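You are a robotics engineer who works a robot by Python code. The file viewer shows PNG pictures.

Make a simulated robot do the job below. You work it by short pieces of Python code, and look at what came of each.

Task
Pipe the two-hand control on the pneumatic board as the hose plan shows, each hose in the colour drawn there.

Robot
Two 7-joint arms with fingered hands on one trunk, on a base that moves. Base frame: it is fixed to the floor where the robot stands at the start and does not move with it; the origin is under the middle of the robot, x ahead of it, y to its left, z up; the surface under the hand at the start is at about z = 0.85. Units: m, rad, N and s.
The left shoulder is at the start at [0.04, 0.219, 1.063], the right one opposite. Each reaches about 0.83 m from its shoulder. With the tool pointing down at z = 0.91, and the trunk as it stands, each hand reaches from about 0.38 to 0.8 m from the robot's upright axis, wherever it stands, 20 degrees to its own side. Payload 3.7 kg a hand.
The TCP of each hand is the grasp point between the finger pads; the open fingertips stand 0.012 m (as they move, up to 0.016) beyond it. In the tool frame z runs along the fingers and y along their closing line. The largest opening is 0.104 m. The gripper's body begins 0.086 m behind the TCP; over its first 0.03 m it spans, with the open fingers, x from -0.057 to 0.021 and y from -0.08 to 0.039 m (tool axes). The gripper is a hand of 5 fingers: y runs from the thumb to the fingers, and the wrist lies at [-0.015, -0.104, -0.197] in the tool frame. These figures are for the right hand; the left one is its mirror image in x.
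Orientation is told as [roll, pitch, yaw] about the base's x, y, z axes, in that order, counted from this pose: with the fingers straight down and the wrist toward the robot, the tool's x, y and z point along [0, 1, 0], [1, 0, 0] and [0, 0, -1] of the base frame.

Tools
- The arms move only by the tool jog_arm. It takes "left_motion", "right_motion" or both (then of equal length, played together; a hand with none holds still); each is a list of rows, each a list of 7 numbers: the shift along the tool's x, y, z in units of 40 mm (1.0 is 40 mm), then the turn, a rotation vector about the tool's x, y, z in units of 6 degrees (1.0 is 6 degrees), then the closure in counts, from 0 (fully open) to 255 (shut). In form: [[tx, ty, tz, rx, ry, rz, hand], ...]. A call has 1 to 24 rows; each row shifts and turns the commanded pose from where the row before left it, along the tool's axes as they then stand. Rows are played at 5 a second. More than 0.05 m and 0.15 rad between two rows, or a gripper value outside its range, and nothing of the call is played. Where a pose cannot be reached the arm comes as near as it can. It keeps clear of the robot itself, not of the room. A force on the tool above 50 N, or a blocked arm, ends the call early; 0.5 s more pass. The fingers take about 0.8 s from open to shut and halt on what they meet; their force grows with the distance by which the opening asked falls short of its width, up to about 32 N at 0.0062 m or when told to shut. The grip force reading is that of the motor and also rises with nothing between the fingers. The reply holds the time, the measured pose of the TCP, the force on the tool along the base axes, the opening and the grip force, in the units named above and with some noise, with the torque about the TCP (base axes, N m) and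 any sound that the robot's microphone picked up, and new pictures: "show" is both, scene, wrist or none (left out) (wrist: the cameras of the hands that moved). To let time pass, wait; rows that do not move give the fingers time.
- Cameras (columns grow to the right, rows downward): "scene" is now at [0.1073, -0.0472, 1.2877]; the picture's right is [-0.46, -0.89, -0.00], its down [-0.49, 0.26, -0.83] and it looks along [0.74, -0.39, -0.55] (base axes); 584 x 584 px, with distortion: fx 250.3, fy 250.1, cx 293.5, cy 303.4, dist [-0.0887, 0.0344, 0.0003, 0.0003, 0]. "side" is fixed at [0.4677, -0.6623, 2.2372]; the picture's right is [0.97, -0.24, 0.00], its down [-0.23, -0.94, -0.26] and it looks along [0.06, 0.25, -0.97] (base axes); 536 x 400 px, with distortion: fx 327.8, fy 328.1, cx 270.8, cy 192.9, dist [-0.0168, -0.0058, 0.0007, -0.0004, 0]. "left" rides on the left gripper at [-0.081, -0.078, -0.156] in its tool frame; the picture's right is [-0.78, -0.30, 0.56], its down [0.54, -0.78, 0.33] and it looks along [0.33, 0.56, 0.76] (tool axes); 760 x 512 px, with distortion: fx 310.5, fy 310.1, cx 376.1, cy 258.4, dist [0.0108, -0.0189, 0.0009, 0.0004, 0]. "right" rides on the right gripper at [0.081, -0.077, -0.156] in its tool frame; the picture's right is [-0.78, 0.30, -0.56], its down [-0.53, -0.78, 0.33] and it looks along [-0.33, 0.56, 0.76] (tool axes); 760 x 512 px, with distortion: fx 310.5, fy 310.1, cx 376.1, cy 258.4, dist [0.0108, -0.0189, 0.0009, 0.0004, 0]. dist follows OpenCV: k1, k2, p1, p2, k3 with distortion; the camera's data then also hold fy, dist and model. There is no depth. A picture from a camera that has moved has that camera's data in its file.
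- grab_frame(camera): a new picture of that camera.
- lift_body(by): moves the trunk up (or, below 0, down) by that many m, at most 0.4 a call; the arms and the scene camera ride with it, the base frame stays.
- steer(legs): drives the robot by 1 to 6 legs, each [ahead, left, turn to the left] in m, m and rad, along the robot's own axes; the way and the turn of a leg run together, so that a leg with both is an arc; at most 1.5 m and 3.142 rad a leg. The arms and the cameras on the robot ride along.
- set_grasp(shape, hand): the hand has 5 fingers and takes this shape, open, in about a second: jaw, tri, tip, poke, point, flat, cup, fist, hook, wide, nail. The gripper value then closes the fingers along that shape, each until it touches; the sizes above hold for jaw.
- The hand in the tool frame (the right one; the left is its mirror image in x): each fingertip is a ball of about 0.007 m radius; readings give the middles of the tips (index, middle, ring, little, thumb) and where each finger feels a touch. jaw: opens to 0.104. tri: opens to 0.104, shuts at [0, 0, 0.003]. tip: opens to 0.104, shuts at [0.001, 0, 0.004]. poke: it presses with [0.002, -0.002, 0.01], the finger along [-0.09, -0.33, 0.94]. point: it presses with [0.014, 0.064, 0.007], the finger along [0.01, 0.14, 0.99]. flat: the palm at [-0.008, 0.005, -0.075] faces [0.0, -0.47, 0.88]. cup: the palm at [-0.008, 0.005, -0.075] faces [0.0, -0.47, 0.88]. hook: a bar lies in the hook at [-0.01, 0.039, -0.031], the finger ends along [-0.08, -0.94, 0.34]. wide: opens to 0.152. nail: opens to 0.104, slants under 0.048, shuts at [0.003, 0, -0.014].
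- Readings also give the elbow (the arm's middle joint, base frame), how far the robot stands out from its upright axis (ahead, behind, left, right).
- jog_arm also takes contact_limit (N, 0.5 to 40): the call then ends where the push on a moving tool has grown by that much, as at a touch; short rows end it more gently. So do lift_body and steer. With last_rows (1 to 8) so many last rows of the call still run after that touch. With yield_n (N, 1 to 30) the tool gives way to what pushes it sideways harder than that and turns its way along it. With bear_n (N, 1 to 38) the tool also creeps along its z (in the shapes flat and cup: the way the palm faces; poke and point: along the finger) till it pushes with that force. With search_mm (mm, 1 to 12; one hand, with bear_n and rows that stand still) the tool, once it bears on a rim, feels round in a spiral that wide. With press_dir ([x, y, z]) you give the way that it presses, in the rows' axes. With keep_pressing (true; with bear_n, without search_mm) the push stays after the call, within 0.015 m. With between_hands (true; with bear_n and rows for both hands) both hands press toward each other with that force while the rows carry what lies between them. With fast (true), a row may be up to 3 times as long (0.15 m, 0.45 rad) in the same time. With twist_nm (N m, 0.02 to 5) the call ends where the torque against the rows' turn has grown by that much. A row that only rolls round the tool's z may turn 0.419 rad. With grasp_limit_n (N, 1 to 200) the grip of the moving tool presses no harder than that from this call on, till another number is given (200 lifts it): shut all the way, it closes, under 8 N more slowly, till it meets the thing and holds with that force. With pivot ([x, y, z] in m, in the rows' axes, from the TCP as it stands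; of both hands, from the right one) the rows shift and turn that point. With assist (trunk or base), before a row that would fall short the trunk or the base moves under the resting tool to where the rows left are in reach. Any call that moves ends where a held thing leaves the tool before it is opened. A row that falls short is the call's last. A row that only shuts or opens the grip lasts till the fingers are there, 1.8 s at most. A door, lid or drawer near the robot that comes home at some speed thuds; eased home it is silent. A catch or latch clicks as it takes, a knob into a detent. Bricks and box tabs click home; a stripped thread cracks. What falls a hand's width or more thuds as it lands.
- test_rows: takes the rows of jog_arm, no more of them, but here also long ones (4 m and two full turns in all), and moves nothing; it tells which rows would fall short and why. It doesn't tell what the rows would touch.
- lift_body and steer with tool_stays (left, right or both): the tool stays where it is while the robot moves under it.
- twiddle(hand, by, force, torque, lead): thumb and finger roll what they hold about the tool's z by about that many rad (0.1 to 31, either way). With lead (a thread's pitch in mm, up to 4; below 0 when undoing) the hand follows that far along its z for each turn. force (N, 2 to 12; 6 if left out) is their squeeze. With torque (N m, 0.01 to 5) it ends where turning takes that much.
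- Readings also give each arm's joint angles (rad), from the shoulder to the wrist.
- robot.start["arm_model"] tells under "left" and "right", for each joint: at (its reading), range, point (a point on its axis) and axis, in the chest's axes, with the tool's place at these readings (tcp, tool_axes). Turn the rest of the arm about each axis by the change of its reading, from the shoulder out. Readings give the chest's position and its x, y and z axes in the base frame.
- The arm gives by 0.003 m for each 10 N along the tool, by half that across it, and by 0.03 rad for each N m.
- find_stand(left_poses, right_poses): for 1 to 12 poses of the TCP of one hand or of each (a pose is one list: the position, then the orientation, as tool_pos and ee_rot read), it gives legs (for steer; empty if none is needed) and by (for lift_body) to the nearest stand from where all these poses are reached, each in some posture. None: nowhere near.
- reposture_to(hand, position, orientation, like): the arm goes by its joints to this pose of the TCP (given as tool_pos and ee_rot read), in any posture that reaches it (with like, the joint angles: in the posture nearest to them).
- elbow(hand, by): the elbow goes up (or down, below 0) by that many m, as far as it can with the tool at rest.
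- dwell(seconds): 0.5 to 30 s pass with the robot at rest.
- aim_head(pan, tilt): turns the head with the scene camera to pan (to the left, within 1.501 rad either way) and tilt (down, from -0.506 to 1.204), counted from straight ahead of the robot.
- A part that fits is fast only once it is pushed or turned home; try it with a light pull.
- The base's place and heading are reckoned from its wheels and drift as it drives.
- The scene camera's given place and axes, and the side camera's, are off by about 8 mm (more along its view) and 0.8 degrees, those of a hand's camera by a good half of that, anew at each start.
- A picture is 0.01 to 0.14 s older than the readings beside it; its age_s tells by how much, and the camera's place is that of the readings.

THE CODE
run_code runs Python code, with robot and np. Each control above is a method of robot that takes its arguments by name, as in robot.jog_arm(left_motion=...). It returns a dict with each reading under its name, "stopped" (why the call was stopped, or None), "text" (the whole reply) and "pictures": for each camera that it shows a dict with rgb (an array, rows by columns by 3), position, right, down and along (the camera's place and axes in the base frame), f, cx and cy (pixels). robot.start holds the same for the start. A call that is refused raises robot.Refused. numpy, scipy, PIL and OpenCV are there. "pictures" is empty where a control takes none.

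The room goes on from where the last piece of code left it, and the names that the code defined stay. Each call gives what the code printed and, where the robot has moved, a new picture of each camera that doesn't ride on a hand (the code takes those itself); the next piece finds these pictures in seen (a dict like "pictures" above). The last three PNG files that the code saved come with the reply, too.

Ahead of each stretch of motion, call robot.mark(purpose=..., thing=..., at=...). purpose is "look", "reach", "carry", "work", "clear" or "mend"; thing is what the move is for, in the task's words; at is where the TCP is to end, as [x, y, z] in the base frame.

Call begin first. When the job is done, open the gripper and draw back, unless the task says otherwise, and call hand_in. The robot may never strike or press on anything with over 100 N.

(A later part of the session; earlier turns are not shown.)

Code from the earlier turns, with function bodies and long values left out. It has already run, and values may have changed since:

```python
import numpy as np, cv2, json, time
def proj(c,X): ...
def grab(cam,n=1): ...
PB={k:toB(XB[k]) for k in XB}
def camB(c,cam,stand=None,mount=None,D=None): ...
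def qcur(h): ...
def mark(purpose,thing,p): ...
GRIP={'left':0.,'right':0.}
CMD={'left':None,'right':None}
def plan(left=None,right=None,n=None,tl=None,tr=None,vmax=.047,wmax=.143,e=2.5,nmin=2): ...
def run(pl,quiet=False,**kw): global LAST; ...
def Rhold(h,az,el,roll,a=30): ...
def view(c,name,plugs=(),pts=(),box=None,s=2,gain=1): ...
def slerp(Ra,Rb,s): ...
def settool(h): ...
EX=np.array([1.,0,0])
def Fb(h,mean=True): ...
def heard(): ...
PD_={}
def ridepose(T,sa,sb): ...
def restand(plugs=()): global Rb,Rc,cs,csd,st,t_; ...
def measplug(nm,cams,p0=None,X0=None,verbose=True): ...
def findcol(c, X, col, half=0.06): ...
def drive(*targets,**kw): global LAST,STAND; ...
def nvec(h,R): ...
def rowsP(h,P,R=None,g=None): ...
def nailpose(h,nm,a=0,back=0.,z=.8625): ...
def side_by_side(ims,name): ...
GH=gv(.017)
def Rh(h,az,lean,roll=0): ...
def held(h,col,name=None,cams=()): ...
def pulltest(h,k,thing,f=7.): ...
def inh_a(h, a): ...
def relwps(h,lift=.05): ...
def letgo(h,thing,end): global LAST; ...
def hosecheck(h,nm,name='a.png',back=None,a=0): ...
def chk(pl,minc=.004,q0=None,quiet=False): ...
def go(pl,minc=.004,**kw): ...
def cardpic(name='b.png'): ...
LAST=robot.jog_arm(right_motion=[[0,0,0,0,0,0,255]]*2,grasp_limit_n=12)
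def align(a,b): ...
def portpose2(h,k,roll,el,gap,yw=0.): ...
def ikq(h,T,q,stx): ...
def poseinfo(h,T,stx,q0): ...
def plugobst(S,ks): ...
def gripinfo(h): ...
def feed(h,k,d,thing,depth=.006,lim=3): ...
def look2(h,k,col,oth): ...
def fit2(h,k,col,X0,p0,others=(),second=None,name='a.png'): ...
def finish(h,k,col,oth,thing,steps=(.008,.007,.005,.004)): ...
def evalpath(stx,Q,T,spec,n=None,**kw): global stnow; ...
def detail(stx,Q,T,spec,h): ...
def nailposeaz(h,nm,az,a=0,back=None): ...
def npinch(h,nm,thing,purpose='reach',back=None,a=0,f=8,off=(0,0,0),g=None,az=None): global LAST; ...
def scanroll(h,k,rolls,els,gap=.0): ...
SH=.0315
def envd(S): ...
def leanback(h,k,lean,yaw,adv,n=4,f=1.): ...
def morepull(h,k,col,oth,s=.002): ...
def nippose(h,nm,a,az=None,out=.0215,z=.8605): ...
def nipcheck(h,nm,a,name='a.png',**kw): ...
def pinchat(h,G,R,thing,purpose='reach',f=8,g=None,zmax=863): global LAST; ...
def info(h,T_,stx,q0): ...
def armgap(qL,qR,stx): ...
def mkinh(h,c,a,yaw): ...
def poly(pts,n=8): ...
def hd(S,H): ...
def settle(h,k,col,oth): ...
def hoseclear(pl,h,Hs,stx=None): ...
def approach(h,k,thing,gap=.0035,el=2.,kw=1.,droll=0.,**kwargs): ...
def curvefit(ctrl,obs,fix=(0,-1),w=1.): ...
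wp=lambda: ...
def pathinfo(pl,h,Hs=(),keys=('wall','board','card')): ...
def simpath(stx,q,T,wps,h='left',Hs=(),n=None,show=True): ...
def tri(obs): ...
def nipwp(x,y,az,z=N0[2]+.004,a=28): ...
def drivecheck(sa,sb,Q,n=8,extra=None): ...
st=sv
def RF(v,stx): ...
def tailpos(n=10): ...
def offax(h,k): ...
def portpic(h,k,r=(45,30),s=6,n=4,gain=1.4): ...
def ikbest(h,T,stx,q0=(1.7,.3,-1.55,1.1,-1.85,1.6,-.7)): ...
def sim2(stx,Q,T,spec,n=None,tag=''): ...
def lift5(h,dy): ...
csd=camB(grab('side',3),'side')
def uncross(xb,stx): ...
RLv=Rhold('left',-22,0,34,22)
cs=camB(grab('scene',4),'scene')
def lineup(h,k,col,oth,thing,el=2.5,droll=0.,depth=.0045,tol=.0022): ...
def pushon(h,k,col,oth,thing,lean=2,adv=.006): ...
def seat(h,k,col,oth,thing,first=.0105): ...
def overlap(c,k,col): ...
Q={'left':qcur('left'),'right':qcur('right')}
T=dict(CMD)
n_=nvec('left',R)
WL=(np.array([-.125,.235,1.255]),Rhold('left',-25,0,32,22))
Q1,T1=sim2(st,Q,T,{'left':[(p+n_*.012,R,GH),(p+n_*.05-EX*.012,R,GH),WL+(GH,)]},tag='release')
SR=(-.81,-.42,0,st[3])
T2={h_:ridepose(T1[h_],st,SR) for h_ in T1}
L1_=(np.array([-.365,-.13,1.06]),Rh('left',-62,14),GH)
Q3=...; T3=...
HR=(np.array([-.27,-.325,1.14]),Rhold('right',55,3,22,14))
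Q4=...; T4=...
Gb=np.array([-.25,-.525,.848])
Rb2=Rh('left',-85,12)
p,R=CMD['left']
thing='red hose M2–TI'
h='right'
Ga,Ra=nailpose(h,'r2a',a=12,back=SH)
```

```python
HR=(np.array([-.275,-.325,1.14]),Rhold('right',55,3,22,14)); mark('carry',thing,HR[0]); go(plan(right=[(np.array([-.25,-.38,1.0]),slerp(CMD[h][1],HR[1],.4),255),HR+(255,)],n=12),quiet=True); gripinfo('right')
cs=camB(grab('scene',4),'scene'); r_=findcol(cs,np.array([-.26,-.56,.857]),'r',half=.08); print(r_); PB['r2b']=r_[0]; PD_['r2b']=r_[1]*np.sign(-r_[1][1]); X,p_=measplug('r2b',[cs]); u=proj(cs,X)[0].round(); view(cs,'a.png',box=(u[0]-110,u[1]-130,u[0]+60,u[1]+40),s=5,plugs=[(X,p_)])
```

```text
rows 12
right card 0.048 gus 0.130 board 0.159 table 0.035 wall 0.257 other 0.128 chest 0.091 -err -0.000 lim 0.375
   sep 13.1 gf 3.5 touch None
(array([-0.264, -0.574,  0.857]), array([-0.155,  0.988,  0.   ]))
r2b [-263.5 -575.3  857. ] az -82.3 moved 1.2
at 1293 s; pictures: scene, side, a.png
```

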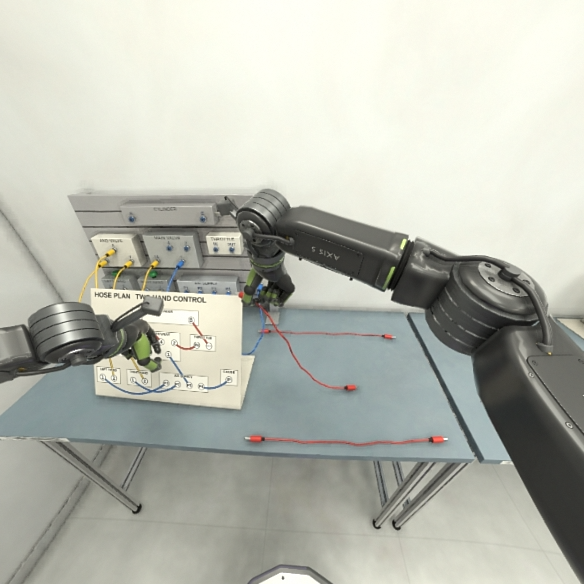

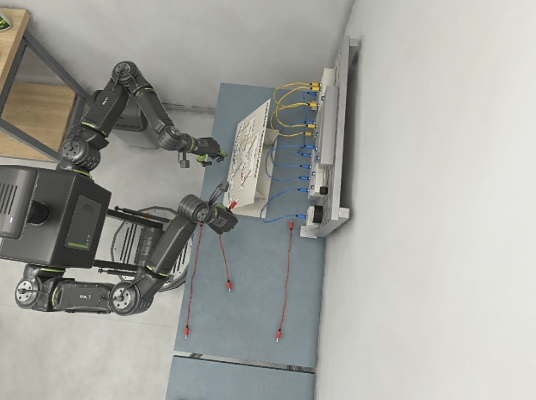

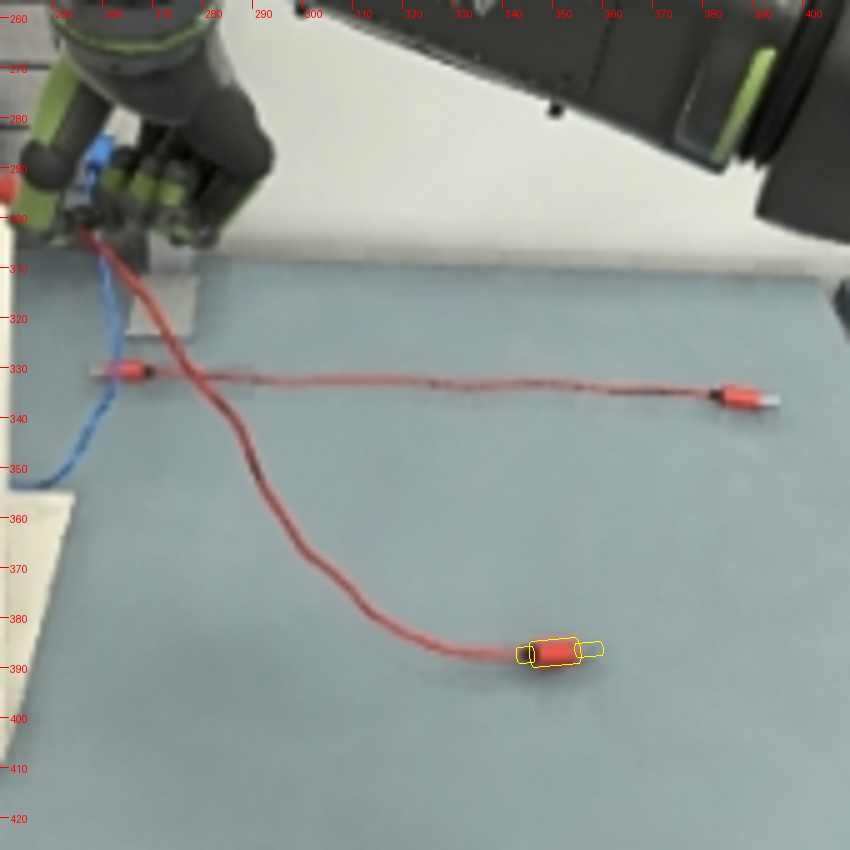

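```python
h='left'; Gb,Rb2=nailpose(h,'r2b',a=12,back=SH); xb=Gb[0]
pl=plan(left=[(np.array([-.38,-.32,.975]),Rh('left',-78,12),GH),(np.array([xb-.075,-.485,.93]),Rb2,GH),(Gb+[0,0,.024],Rb2,GH)],right=[(CMD['right'][0]+[.003,-.012,-.03],CMD['right'][1],255)],n=15)
mark('reach',thing+', other end',Gb+[0,0,.024]); go(pl,quiet=True); hosecheck(h,'r2b',a=12); gripinfo('right')
```

```text
rows 15
left card 0.072 gus 0.061 board 0.288 table 0.010 wall 0.342 other 0.075 chest 0.091 -err -0.000 lim 0.205
right card 0.072 gus 0.164 board 0.237 table 0.244 wall 0.339 other 0.075 chest 0.091 -err -0.000 lim 0.377
r2b [-274.8 -540.6  857. ] az -77.3 moved 36.5
  to go [-15.1  39.3 -22.1] turn 4.8
   sep 13.1 gf 3.1 touch None
at 1298 s; pictures: scene, side, a.png
```

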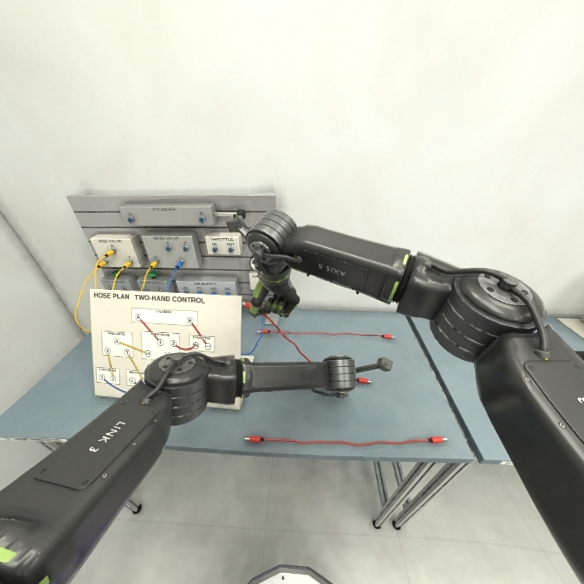

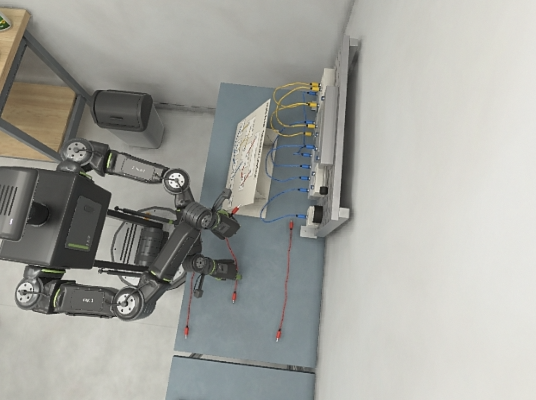

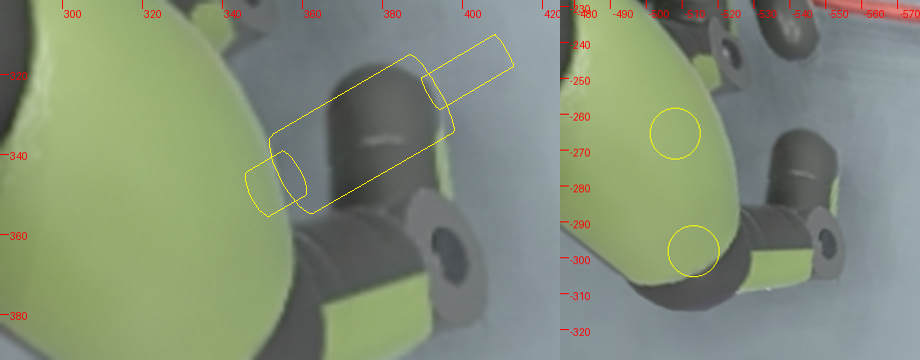

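```python
cl=camB(grab('left',3),'left'); r_=findcol(cl,np.array([-.24,-.61,.857]),'r',half=.05); print(r_); PB['r2b']=r_[0]; PD_['r2b']=r_[1]*np.sign(-r_[1][1]); hosecheck(h,'r2b',a=12); view(cl,'b.png',s=1.5,gain=1.2)
cr=camB(grab('right',3),'right'); view(cr,'c.png',s=1.5,gain=1.2); print(Fb('left'),Fb('right'))
```

```text
(array([-0.238, -0.616,  0.857]), array([0.132, 0.991, 0.   ]))
r2b [-238.  -616.3  857. ] az -97.2 moved 0.0
  to go [ 32.3 -35.6 -22.1] turn 15.2
[ 0.5 -0.6 -0.4] [-0.1 -0.8  0.6]
at 1298 s; pictures: a.png, b.png, c.png
```

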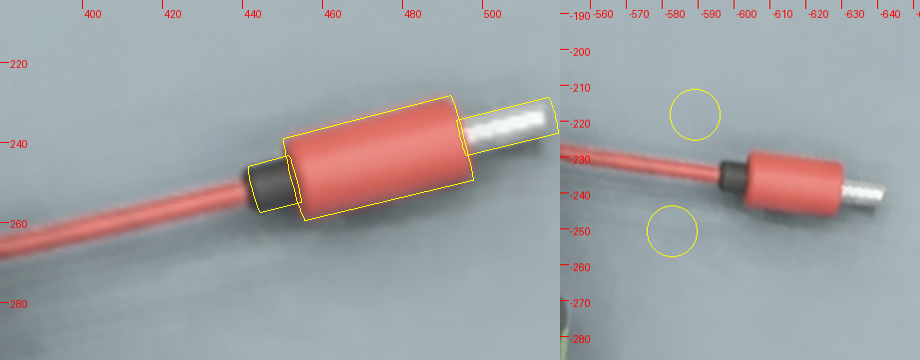

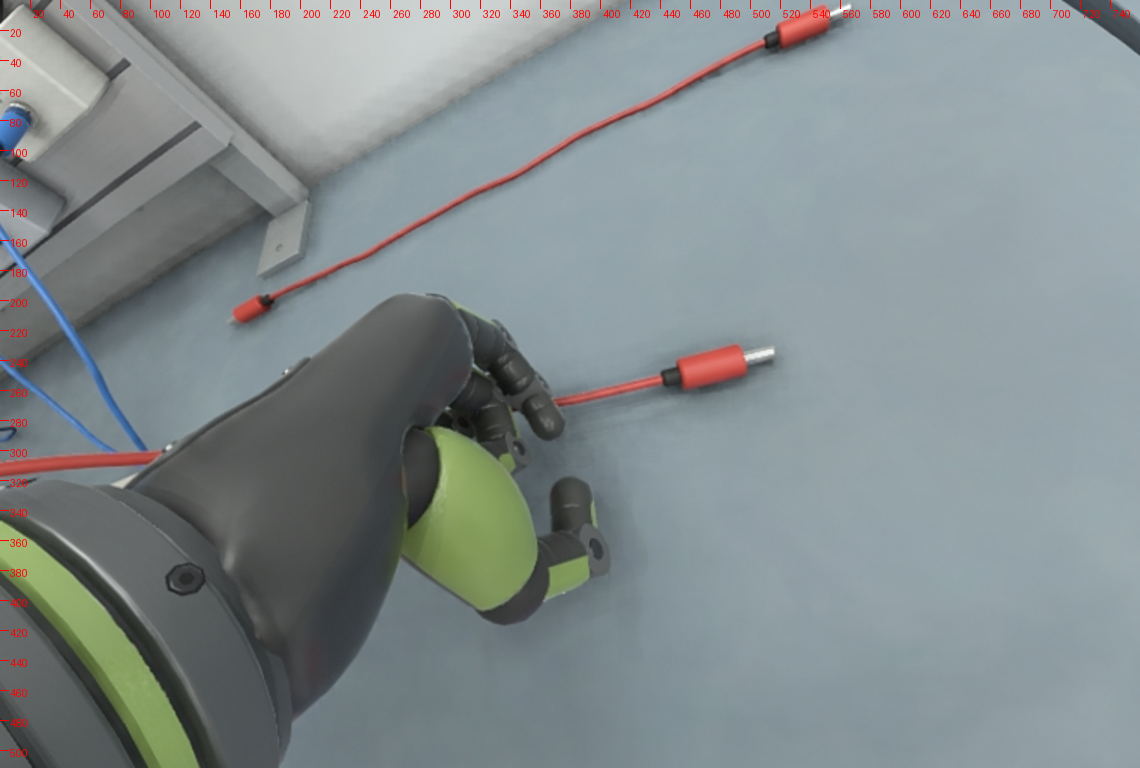

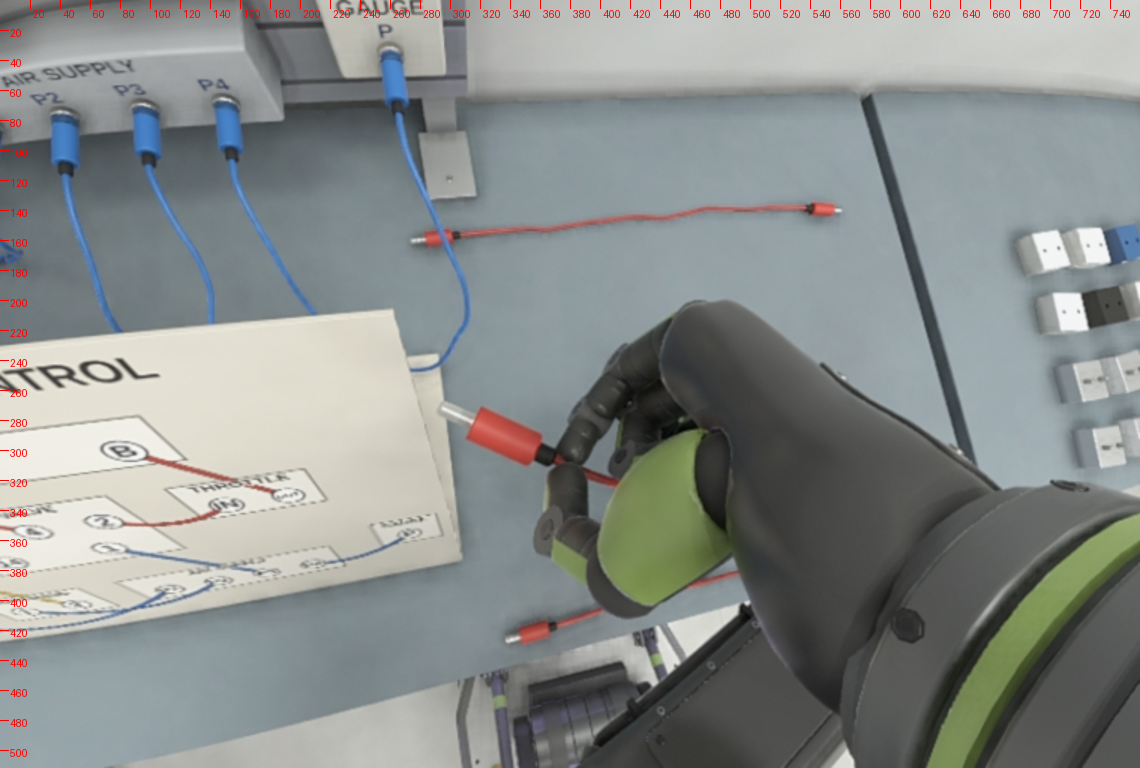

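```python
Gb,Rb2=nailpose(h,'r2b',a=10,back=SH); p,R=CMD[h]
pl=plan(left=[(np.array([p[0]+.004,Gb[1]-.002,.888]),slerp(R,Rb2,.7),GH),(Gb+[0,0,.024],Rb2,GH)],n=8); mark('reach',thing+', other end',Gb+[0,0,.024]); go(pl,quiet=True); print(qcur(h))
cl=camB(grab('left',3),'left'); r_=findcol(cl,PB['r2b'],'r',half=.05); print(r_); PB['r2b']=r_[0]; PD_['r2b']=r_[1]*np.sign(-r_[1][1]); hosecheck(h,'r2b',a=10)
```

```text
rows 8
left card 0.164 gus 0.171 board 0.289 table 0.010 wall 0.303 other 0.058 chest 0.077 -err -0.000 lim 0.272
[ 1.288 -0.105 -1.696  0.962 -2.328  0.904 -1.831]
(array([-0.248, -0.609,  0.857]), array([-0.383,  0.924,  0.   ]))
r2b [-247.8 -608.8  857. ] az -67.8 moved 0.4
  to go [-21.3   2.8 -28.2] turn 29.5
at 1300 s; pictures: scene, side, a.png
```

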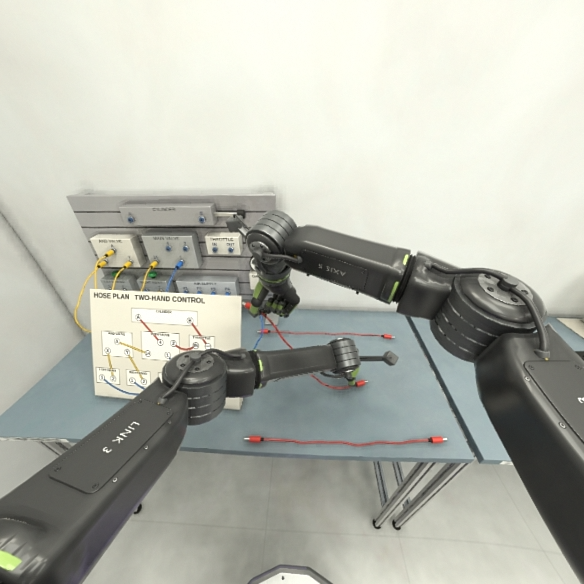

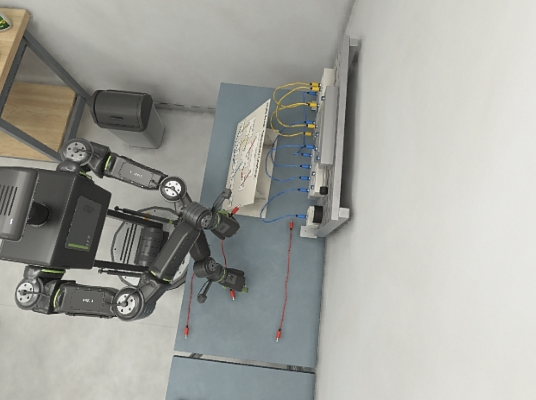

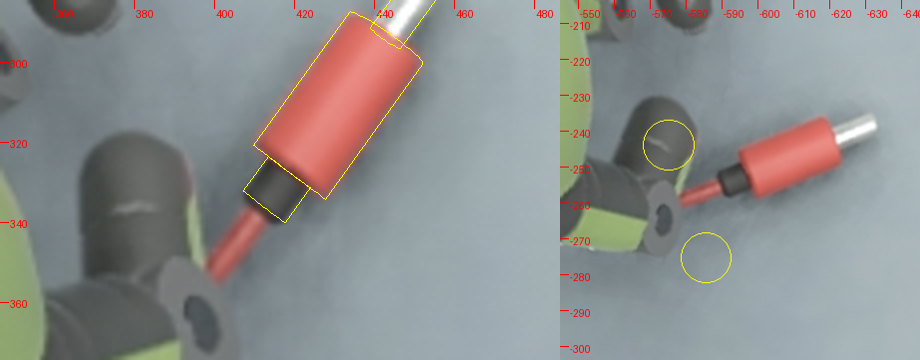

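```python
Gb,Rb2=nailposeaz(h,'r2b',-76,a=10,back=SH); pl=plan(left=[(Gb+[0,0,.022],Rb2,GH)],n=5); mark('reach',thing+', other end',Gb+[0,0,.022]); go(pl,quiet=True); print(qcur(h))
cl=camB(grab('left',3),'left'); r_=findcol(cl,PB['r2b'],'r',half=.05); print(r_); PB['r2b']=r_[0]; PD_['r2b']=r_[1]*np.sign(-r_[1][1]); hosecheck(h,'r2b',a=10)
```

```text
rows 5
left card 0.166 gus 0.181 board 0.290 table 0.008 wall 0.310 other 0.059 chest 0.071 -err -0.000 lim 0.222
[ 1.264 -0.182 -1.716  0.984 -2.461  1.185 -1.396]
(array([-0.248, -0.607,  0.857]), array([-0.396,  0.918,  0.   ]))
r2b [-247.4 -607.2  856.9] az -68.3 moved 0.6
  to go [ -1.6   0.9 -18.8] turn 7.7
at 1301 s; pictures: scene, side, a.png
```

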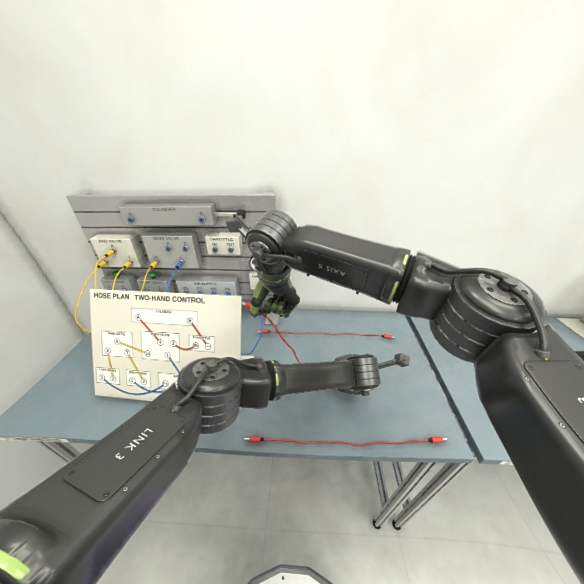

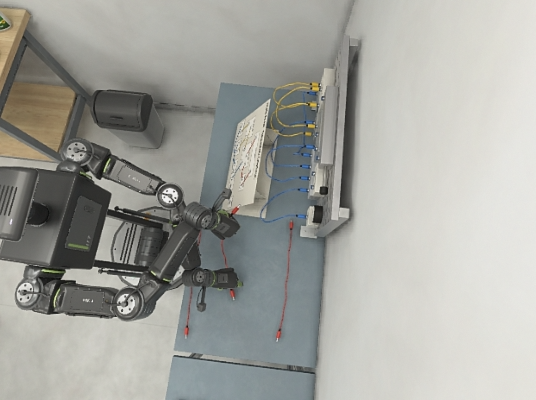

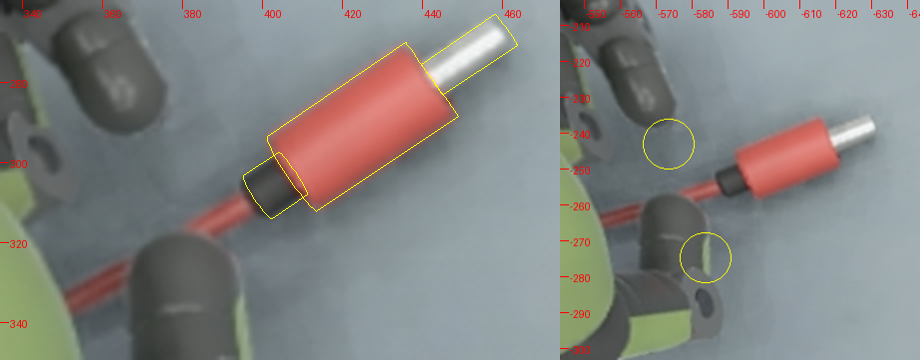

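```python
npinch(h,'r2b',thing,a=10,back=.0315,az=-74); gripinfo(h); lift5(h,.012); held(h,'r','a.png'); gripinfo(h); gripinfo('right')
```

```text
down: [855.6 857. ] [-0.1 -0.9  1.2] stopped  shut: [857.3 858.5] [-0.3  0.1  2.9] gf 5.6
   sep 14.9 gf 5.6 touch [[-0.0019, 0.0063, -0.0065], None, None, None, [0.0013, -0.0049, -0.0072]]
  plug in tool [-28.8  -0.9   4.4] a 32.9 yaw -1.8 boot end - pads [-7.9  0.1  3. ] [107]
   sep 15.9 gf 2.7 touch None
   sep 13.1 gf 4.0 touch None
at 1308 s; pictures: scene, side, a.png
```

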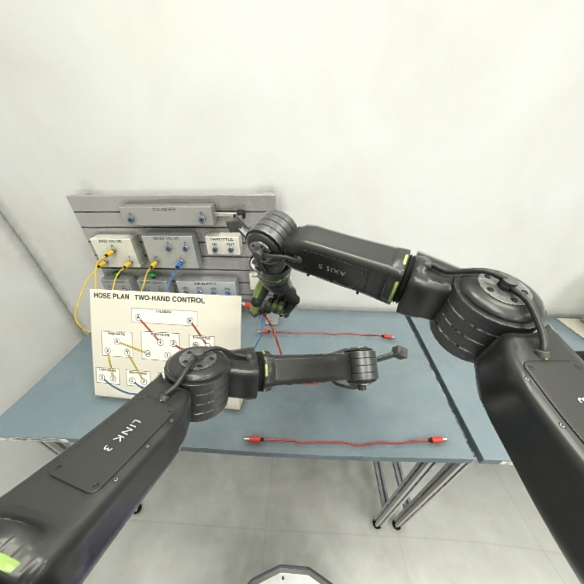

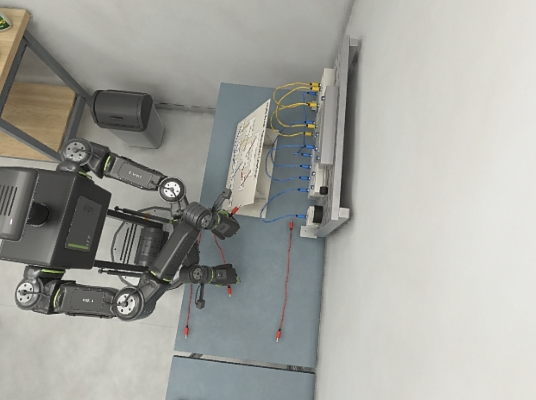

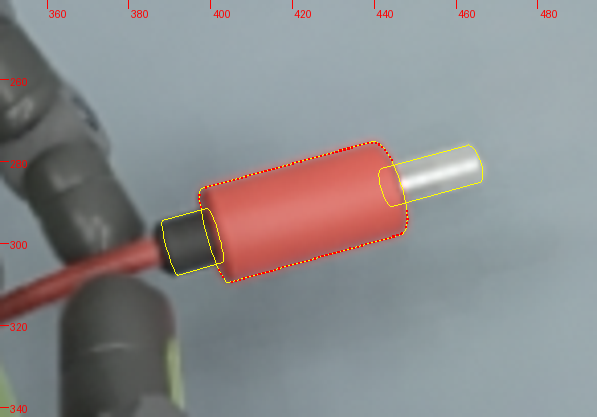

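```python
p,R=CMD[h]; run(rowsP(h,[p+[0,.003,.003],p+[-.002,.008,.007],p+[-.005,.015,.012]]),quiet=True,grasp_limit_n=14); gripinfo(h); held(h,'r'); print(LAST['left_fingertips'])
cl=camB(grab('left',4),'left'); settool(h); P_,R_=CMD[h]; view(cl,'a.png',box=(320,250,480,360),s=6,gain=1.5,pts=P_+np.array(LAST['left_fingertips'])[[0,4]]@R_.T)
```

```text
sep 15.2 gf 6.5 touch None
  plug in tool [-29.2  -1.5   3.3] a 30.9 yaw -2.1 boot end - pads [-8.   0.   1.7] [104]
[[-0.0041, 0.0044, -0.0125], [0.0078, -0.0022, -0.0577], [0.0244, -0.0039, -0.0651], [0.037, -0.006, -0.0699], [-0.0025, -0.0108, -0.0152]]
at 1309 s; pictures: scene, side, a.png
```

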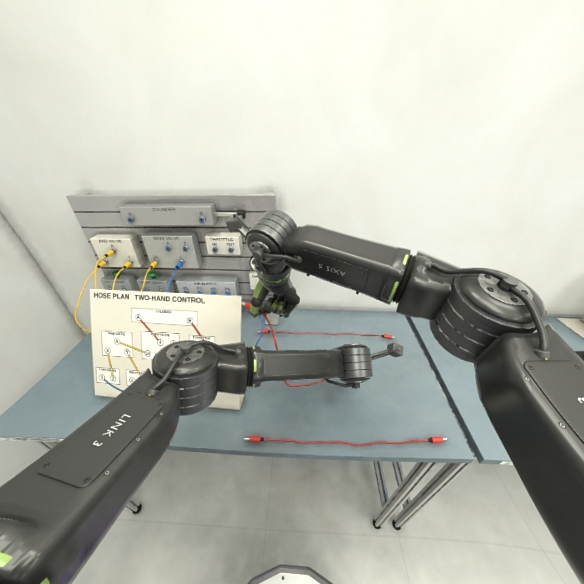

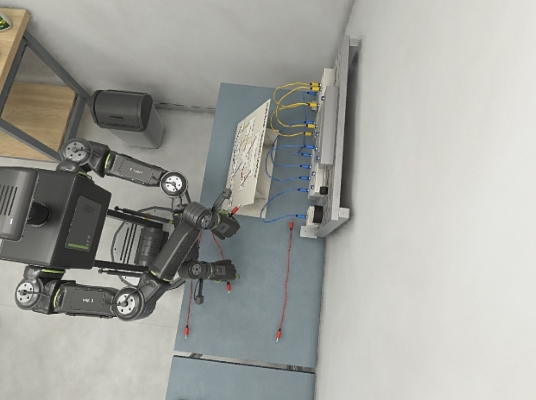

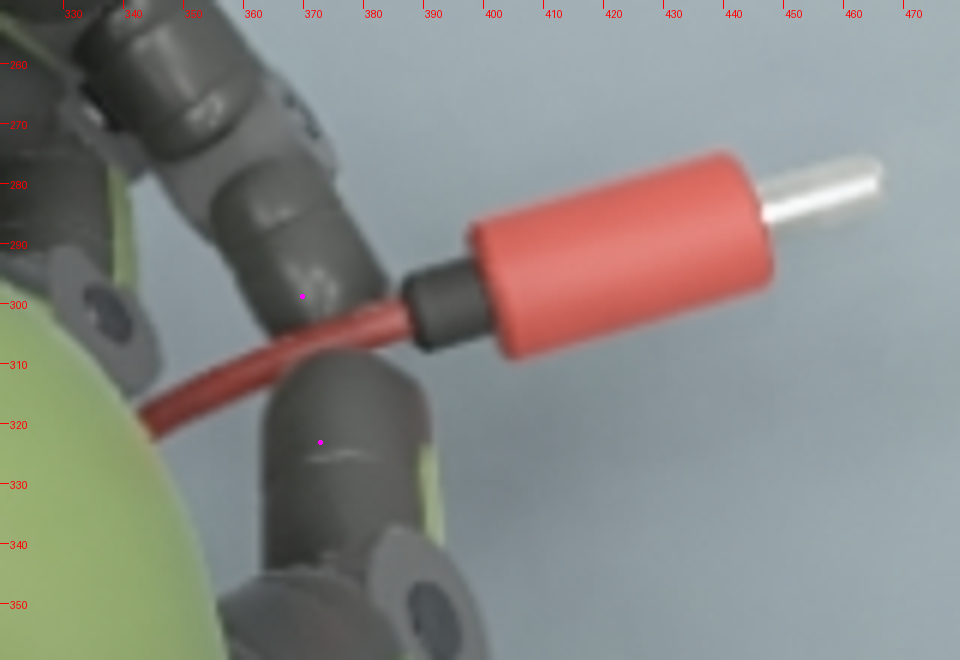

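```python
specU=uncross(-.285,st); specU['left'][0]=(np.array([-.345,-.46,.985]),Rh('left',-76,12),255); specU['left'][-1]=(specU['left'][-1][0],RLv,255); specU['left'][-2]=(specU['left'][-2][0]+[.01,0,0],Rh('left',-48,20,20),255)
pl=plan(**specU,n=22); print('gap',np.linalg.norm(pl['left']['P']-pl['right']['P'],axis=1).round(2)); mark('carry',thing,PB['TI']-EX*.07); go(pl,quiet=True); gripinfo('left'); gripinfo('right'); held('left','r','a.png'); held('right','r','b.png')
```

```text
gap [0.3  0.29 0.27 0.25 0.24 0.22 0.21 0.2  0.2  0.21 0.23 0.24 0.25 0.26 0.27 0.28 0.29 0.29 0.28 0.27 0.26 0.25 0.24]
rows 22
left card 0.104 gus 0.110 board 0.264 table 0.047 wall 0.341 other 0.074 chest 0.090 -err -0.000 lim 0.147
right card 0.074 gus 0.167 board 0.231 table 0.246 wall 0.316 other 0.074 chest 0.097 -err -0.000 lim 0.165
   sep 15.0 gf 6.3 touch None
   sep 11.7 gf 7.6 touch None
  plug in tool [-31.9  -2.2  -2.8] a 19.3 yaw -1.6 boot end - pads [-9.1 -0.8 -0.6] [102]
  plug in tool [31.3 -0.8 -7.4] a 7.7 yaw 0.3 boot end - pads [ 8.5 -0.7  0.4] [0]
at 1316 s; pictures: scene, side, a.png, b.png
```

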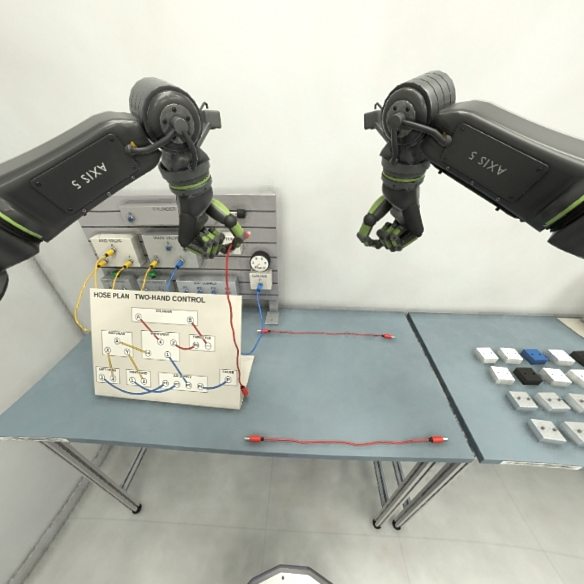

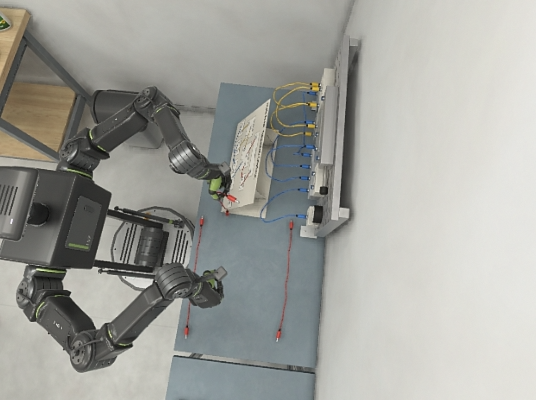

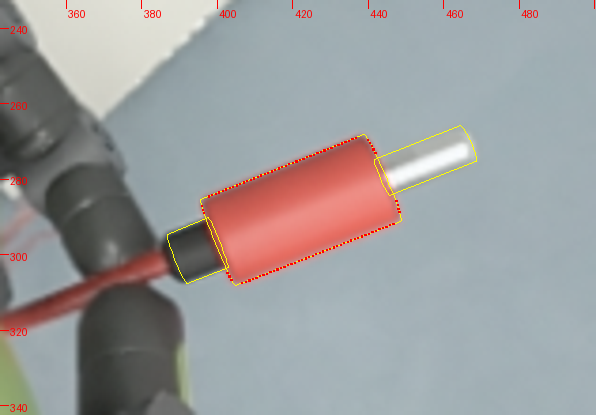

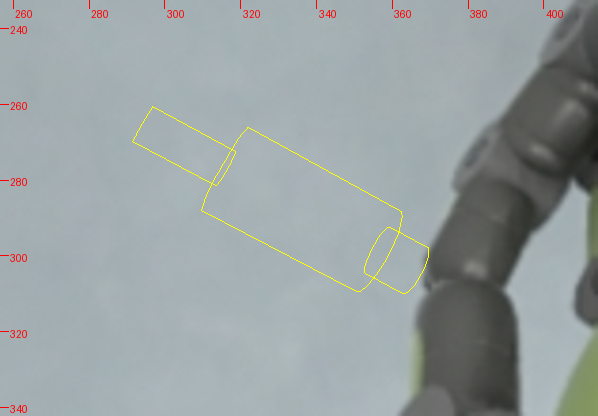

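```python
s1=camB(grab('scene',1),'scene'); s2=camB(grab('side',1),'side'); side_by_side([view(s1,None,box=(190,220,290,420),s=4,gain=1.2),view(s2,None,box=(190,150,290,250),s=8,gain=1.2)],'a.png'); print(tri([(s1,(245,392)),(s2,(225,212))]),CMD['left'][0],heard())
print([l for l in LAST['text'].split('\n') if 'left the' in l or 'heard' in l or 'stop' in l])
```

```text
[-0.319 -0.288  0.893] [-0.275 -0.308  1.27 ] ['heard: thud']
['heard: thud']
at 1316 s; pictures: a.png
```

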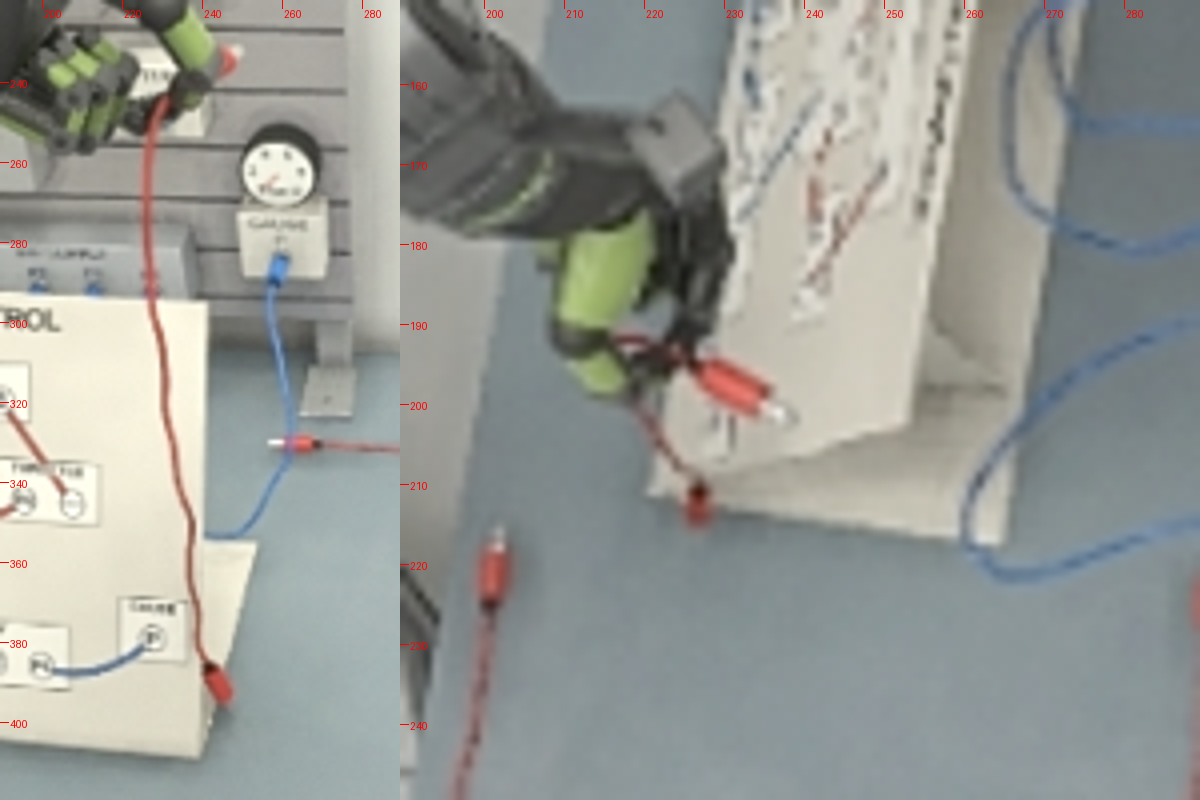

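```python
Q={'left':qcur('left'),'right':qcur('right')}; T=dict(CMD); HL=(np.array([-.28,-.615,1.125]),Rhold('left',-60,3,20,19)); R1_=(np.array([-.365,-.80,1.05]),Rh('right',65,14),GH); pL,RL=T['left']
specM={'left':[(np.array([-.272,-.385,1.272]),slerp(RL,HL[1],.25),255),(np.array([-.272,-.44,1.245]),slerp(RL,HL[1],.45),255),(np.array([-.276,-.53,1.185]),slerp(RL,HL[1],.75),255),HL+(255,)],'right':[(np.array([-.29,-.72,1.21]),slerp(T['right'][1],R1_[1],.4),GH),R1_]}
Q1,T1=sim2(st,Q,T,specM,n=20,tag='lay')
Ga=np.array([-.31,-.40,.848]); Ra=Rh('right',90,12)
Q2,T2=sim2(st,Q1,T1,{'right':[(np.array([-.40,-.62,.975]),Rh('right',82,12),GH),(Ga+[-.075,-.02,.07],Ra,GH),(Ga,Ra,GH)]},tag='R pick')
```

```text
lay rows 20
    l card 0.160 gus 0.289 board 0.259 table 0.259 wall 0.341 other 0.126 chest 0.077 -err -0.000 lim 0.218 [ 1.78 -0.17 -1.55  1.02 -1.75  1.41 -1.22]
    r card 0.302 gus 0.425 board 0.352 table 0.188 wall 0.318 other 0.126 chest 0.133 -err -0.000 lim 0.195 [ 1.73  1.47 -1.71  2.1  -2.05  1.09 -1.88]
R pick rows 16
    r card 0.110 gus 0.143 board 0.282 table -0.014 wall 0.383 other 0.087 chest 0.123 -err -0.000 lim 0.185 [ 1.29  0.27 -1.84  1.57 -2.57  1.02 -1.38]
at 1316 s; pictures: none, as the robot has not moved
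```

```python
mark('mend',thing+', lay the slipped end down',HL[0]); go(plan(**specM,n=20,tl=[.35,.55,.78,1],tr=[.35,.8]),quiet=True,grasp_limit_n=14); GRIP['right']=GH; gripinfo('left')
cs=camB(grab('scene',4),'scene'); r_=findcol(cs,np.array([-.31,-.37,.857]),'r',half=.07); print(r_); view(cs,'a.png',box=(220,250,400,450),s=4.5,gain=1.2)
```

```text
rows 20
left card 0.160 gus 0.288 board 0.259 table 0.259 wall 0.341 other 0.178 chest 0.078 -err -0.000 lim 0.217
right card 0.304 gus 0.426 board 0.353 table 0.089 wall 0.318 other 0.178 chest 0.134 -err -0.000 lim 0.196
   sep 15.0 gf 6.0 touch None
None
at 1321 s; pictures: scene, side, a.png
```

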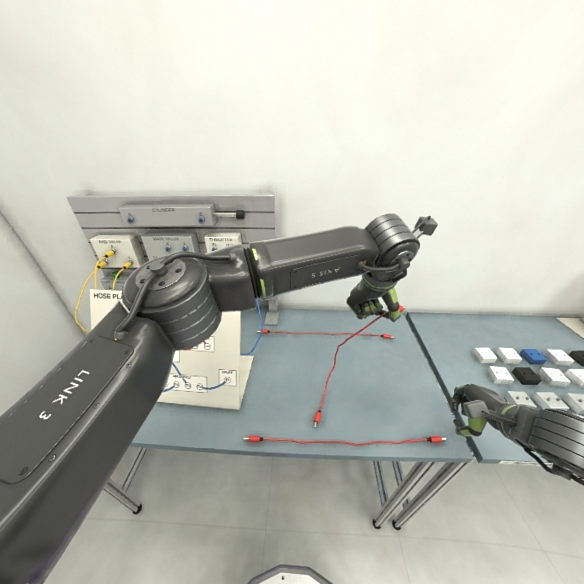

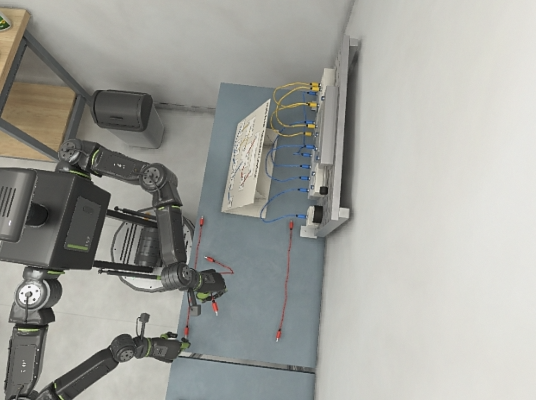

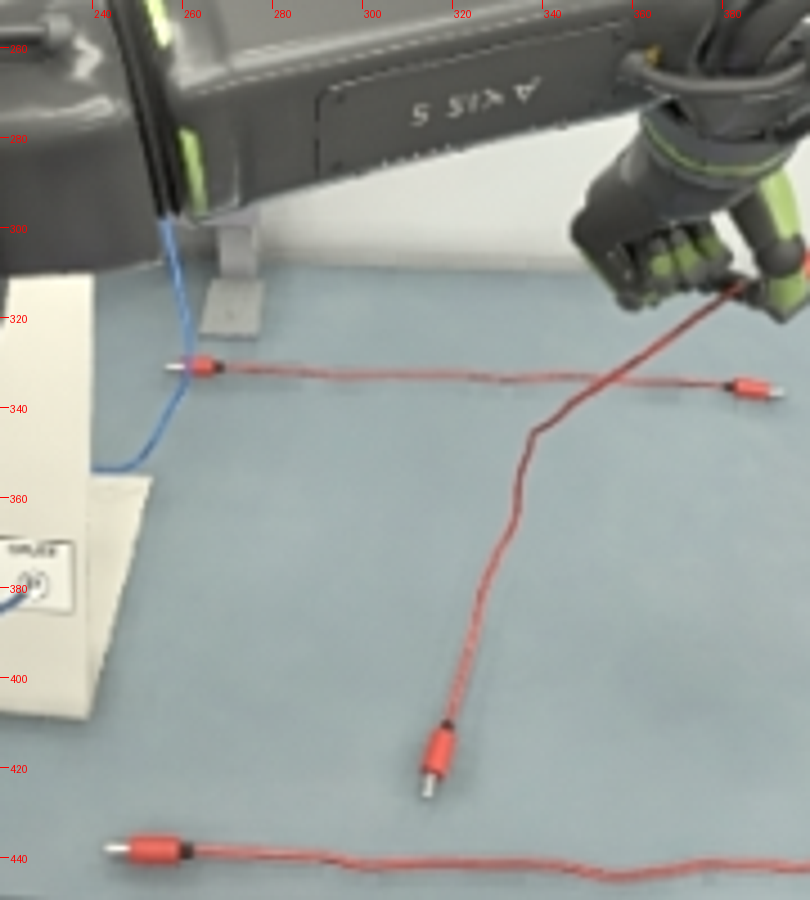

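```python
mark('mend',thing+', draw the slipped end straight',HL[0]+[0,-.16,0]); drive((st[0],st[1]-.165,0)); restand(); settool('left'); settool('right'); gripinfo('left')
r_=findcol(cs,np.array([-.33,-.50,.857]),'r',half=.06); print(r_,CMD['left'][0]); view(cs,'a.png',box=(170,250,400,450),s=4,gain=1.2)
```

```text
stand [-0.814 -0.604  0.01   1.23 ] None []
  stand fit n 9 shift [-2.2  0.8  2.2] rms 0.27
  st [-0.815 -0.605  0.012  1.23 ]
   sep 15.0 gf 5.9 touch None
(array([-0.356, -0.525,  0.857]), array([-0.626,  0.78 ,  0.   ])) [-0.272 -0.769  1.126]
at 1333 s; pictures: scene, side, a.png
```

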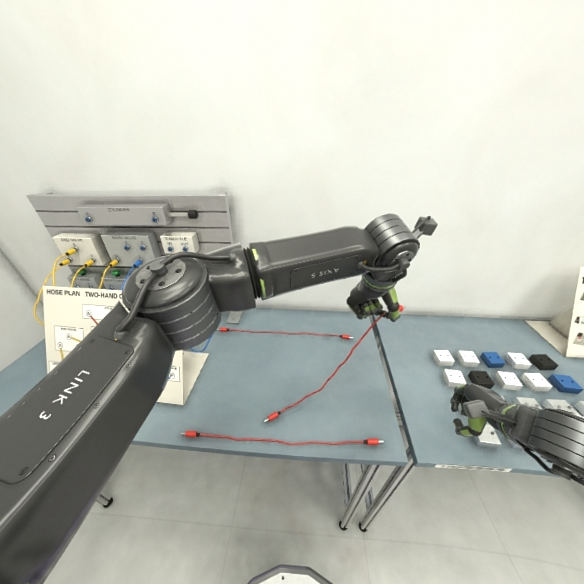

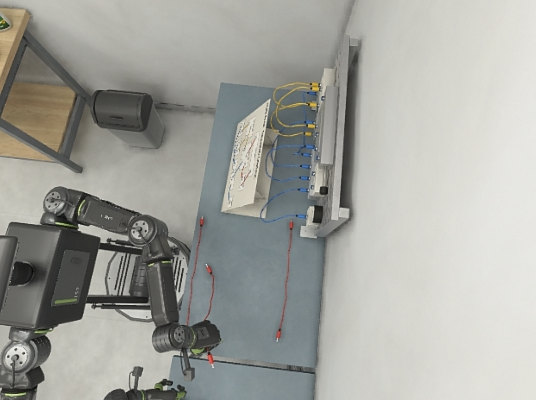

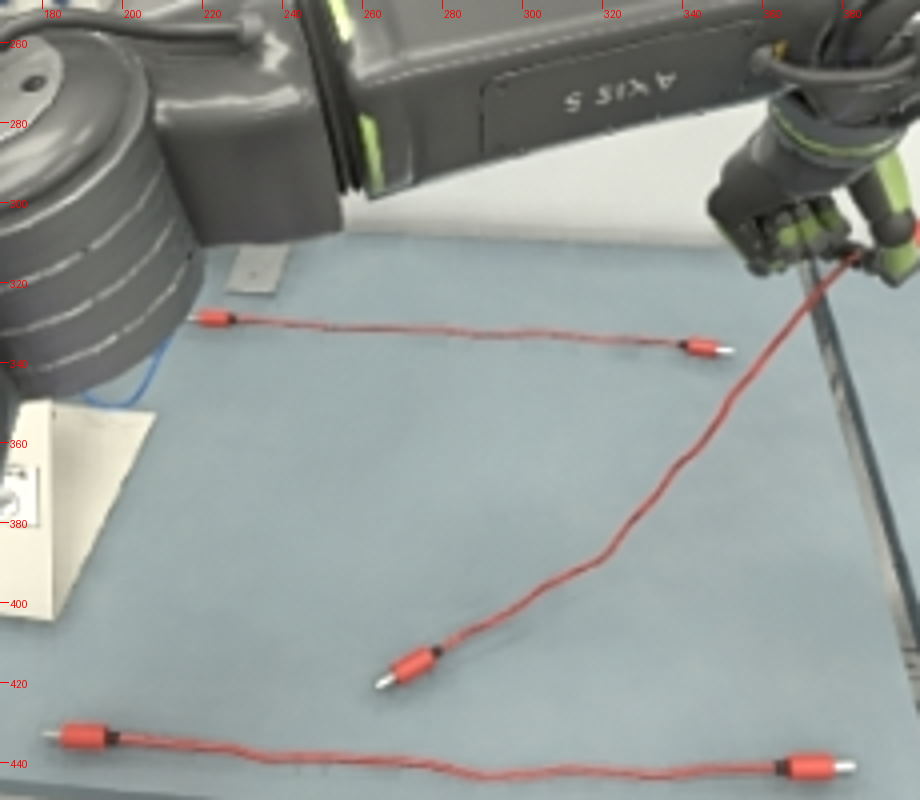

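```python
PB['r2a']=r_[0]; PD_['r2a']=r_[1]*np.sign(r_[1][1]); measplug('r2a',[cs]); h='right'; Ga,Ra=nailposeaz(h,'r2a',122,a=10,back=SH)
pl=plan(right=[(np.array([-.405,-.74,.99]),Rh('right',90,12),GH),(Ga+[-.06,-.02,.075],Ra,GH),(Ga+[0,0,.024],Ra,GH)],left=[(CMD['left'][0]+[0,.005,-.035],CMD['left'][1],255)],n=16); print(chk(pl)); pathinfo(pl,h,keys=('card',))
```

```text
r2a [-355.9 -524.4  857. ] az 126.7 moved 0.5
rows 16
left card 0.297 gus 0.348 board 0.441 table 0.225 wall 0.343 other 0.064 chest 0.080 -err -0.000 lim 0.251
right card 0.240 gus 0.291 board 0.369 table 0.010 wall 0.388 other 0.064 chest 0.136 -err -0.000 lim 0.122
True
[-0.391 -0.931  0.95 ] [ 1.42  1.52 -1.81  2.25 -2.55  0.83 -1.7 ] card 0.607 [] leftmost 0 -0.762
[-0.392 -0.923  0.954] [ 1.43  1.51 -1.81  2.26 -2.54  0.85 -1.7 ] card 0.602 [] leftmost 0 -0.762
[-0.395 -0.9    0.964] [ 1.45  1.47 -1.79  2.31 -2.51  0.91 -1.69] card 0.586 [] leftmost 0 -0.762
[-0.398 -0.866  0.975] [ 1.47  1.39 -1.77  2.35 -2.48  1.01 -1.65] card 0.563 [] leftmost 0 -0.762
[-0.401 -0.834  0.982] [ 1.49  1.3  -1.75  2.38 -2.45  1.09 -1.59] card 0.540 [] leftmost 75 -0.751
[-0.403 -0.801  0.987] [ 1.5   1.2  -1.74  2.39 -2.42  1.15 -1.55] card 0.517 [] leftmost 75 -0.722
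[-0.405 -0.769  0.989] [ 1.51  1.1  -1.73  2.38 -2.4   1.19 -1.52] card 0.491 [] leftmost 75 -0.695
[-0.405 -0.737  0.99 ] [ 1.51  1.   -1.72  2.36 -2.38  1.19 -1.53] card 0.458 [] leftmost 75 -0.669
[-0.405 -0.703  0.986] [ 1.51  0.9  -1.72  2.32 -2.37  1.17 -1.57] card 0.421 [] leftmost 75 -0.643
[-0.404 -0.666  0.977] [ 1.5   0.79 -1.73  2.26 -2.37  1.13 -1.62] card 0.381 [] leftmost 75 -0.616
[-0.403 -0.631  0.963] [ 1.48  0.68 -1.75  2.18 -2.37  1.07 -1.69] card 0.341 [] leftmost 75 -0.59
[-0.402 -0.6    0.947] [ 1.45  0.59 -1.77  2.1  -2.38  1.   -1.77] card 0.306 [] leftmost 75 -0.568
[-0.4   -0.576  0.931] [ 1.43  0.52 -1.79  2.02 -2.38  0.94 -1.82] card 0.279 [] leftmost 22 -0.549
[-0.394 -0.563  0.914] [ 1.4   0.47 -1.8   1.95 -2.39  0.9  -1.86] card 0.262 [] leftmost 22 -0.535
[-0.369 -0.553  0.894] [ 1.37  0.41 -1.82  1.81 -2.38  0.83 -1.9 ] card 0.247 [] leftmost 22 -0.525
[-0.346 -0.549  0.877] [ 1.36  0.38 -1.83  1.69 -2.35  0.77 -1.96] card 0.241 [] leftmost 22 -0.521
[-0.339 -0.549  0.872] [ 1.35  0.36 -1.83  1.65 -2.34  0.74 -1.98] card 0.240 [] leftmost 22 -0.521
at 1333 s; pictures: none, as the robot has not moved
```

```python
mark('mend',thing+', take the slipped end again',Ga+[0,0,.024]); go(pl,quiet=True)
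def refind(h,nm,a,half=.05):
    c=camB(grab(h,3),h); r_=findcol(c,PB[nm],nm[0],half=half); print('  moved %.1f'%(np.linalg.norm(r_[0]-PB[nm])*1000)); PB[nm]=r_[0]; PD_[nm]=r_[1]*np.sign(r_[1]@PD_[nm]); hosecheck(h,nm,a=a)
refind(h,'r2a',10); gripinfo('left')
```

```text
rows 16
left card 0.297 gus 0.348 board 0.441 table 0.225 wall 0.343 other 0.064 chest 0.080 -err -0.000 lim 0.251
right card 0.240 gus 0.291 board 0.369 table 0.010 wall 0.388 other 0.064 chest 0.136 -err -0.000 lim 0.122
  moved 4.5
r2a [-360.8 -525.1  856.9] az 127.4 moved 0.8
  to go [ -4.5  -0.8 -23.7] turn 5.4
   sep 15.0 gf 6.3 touch None
at 1337 s; pictures: scene, side, a.png
```

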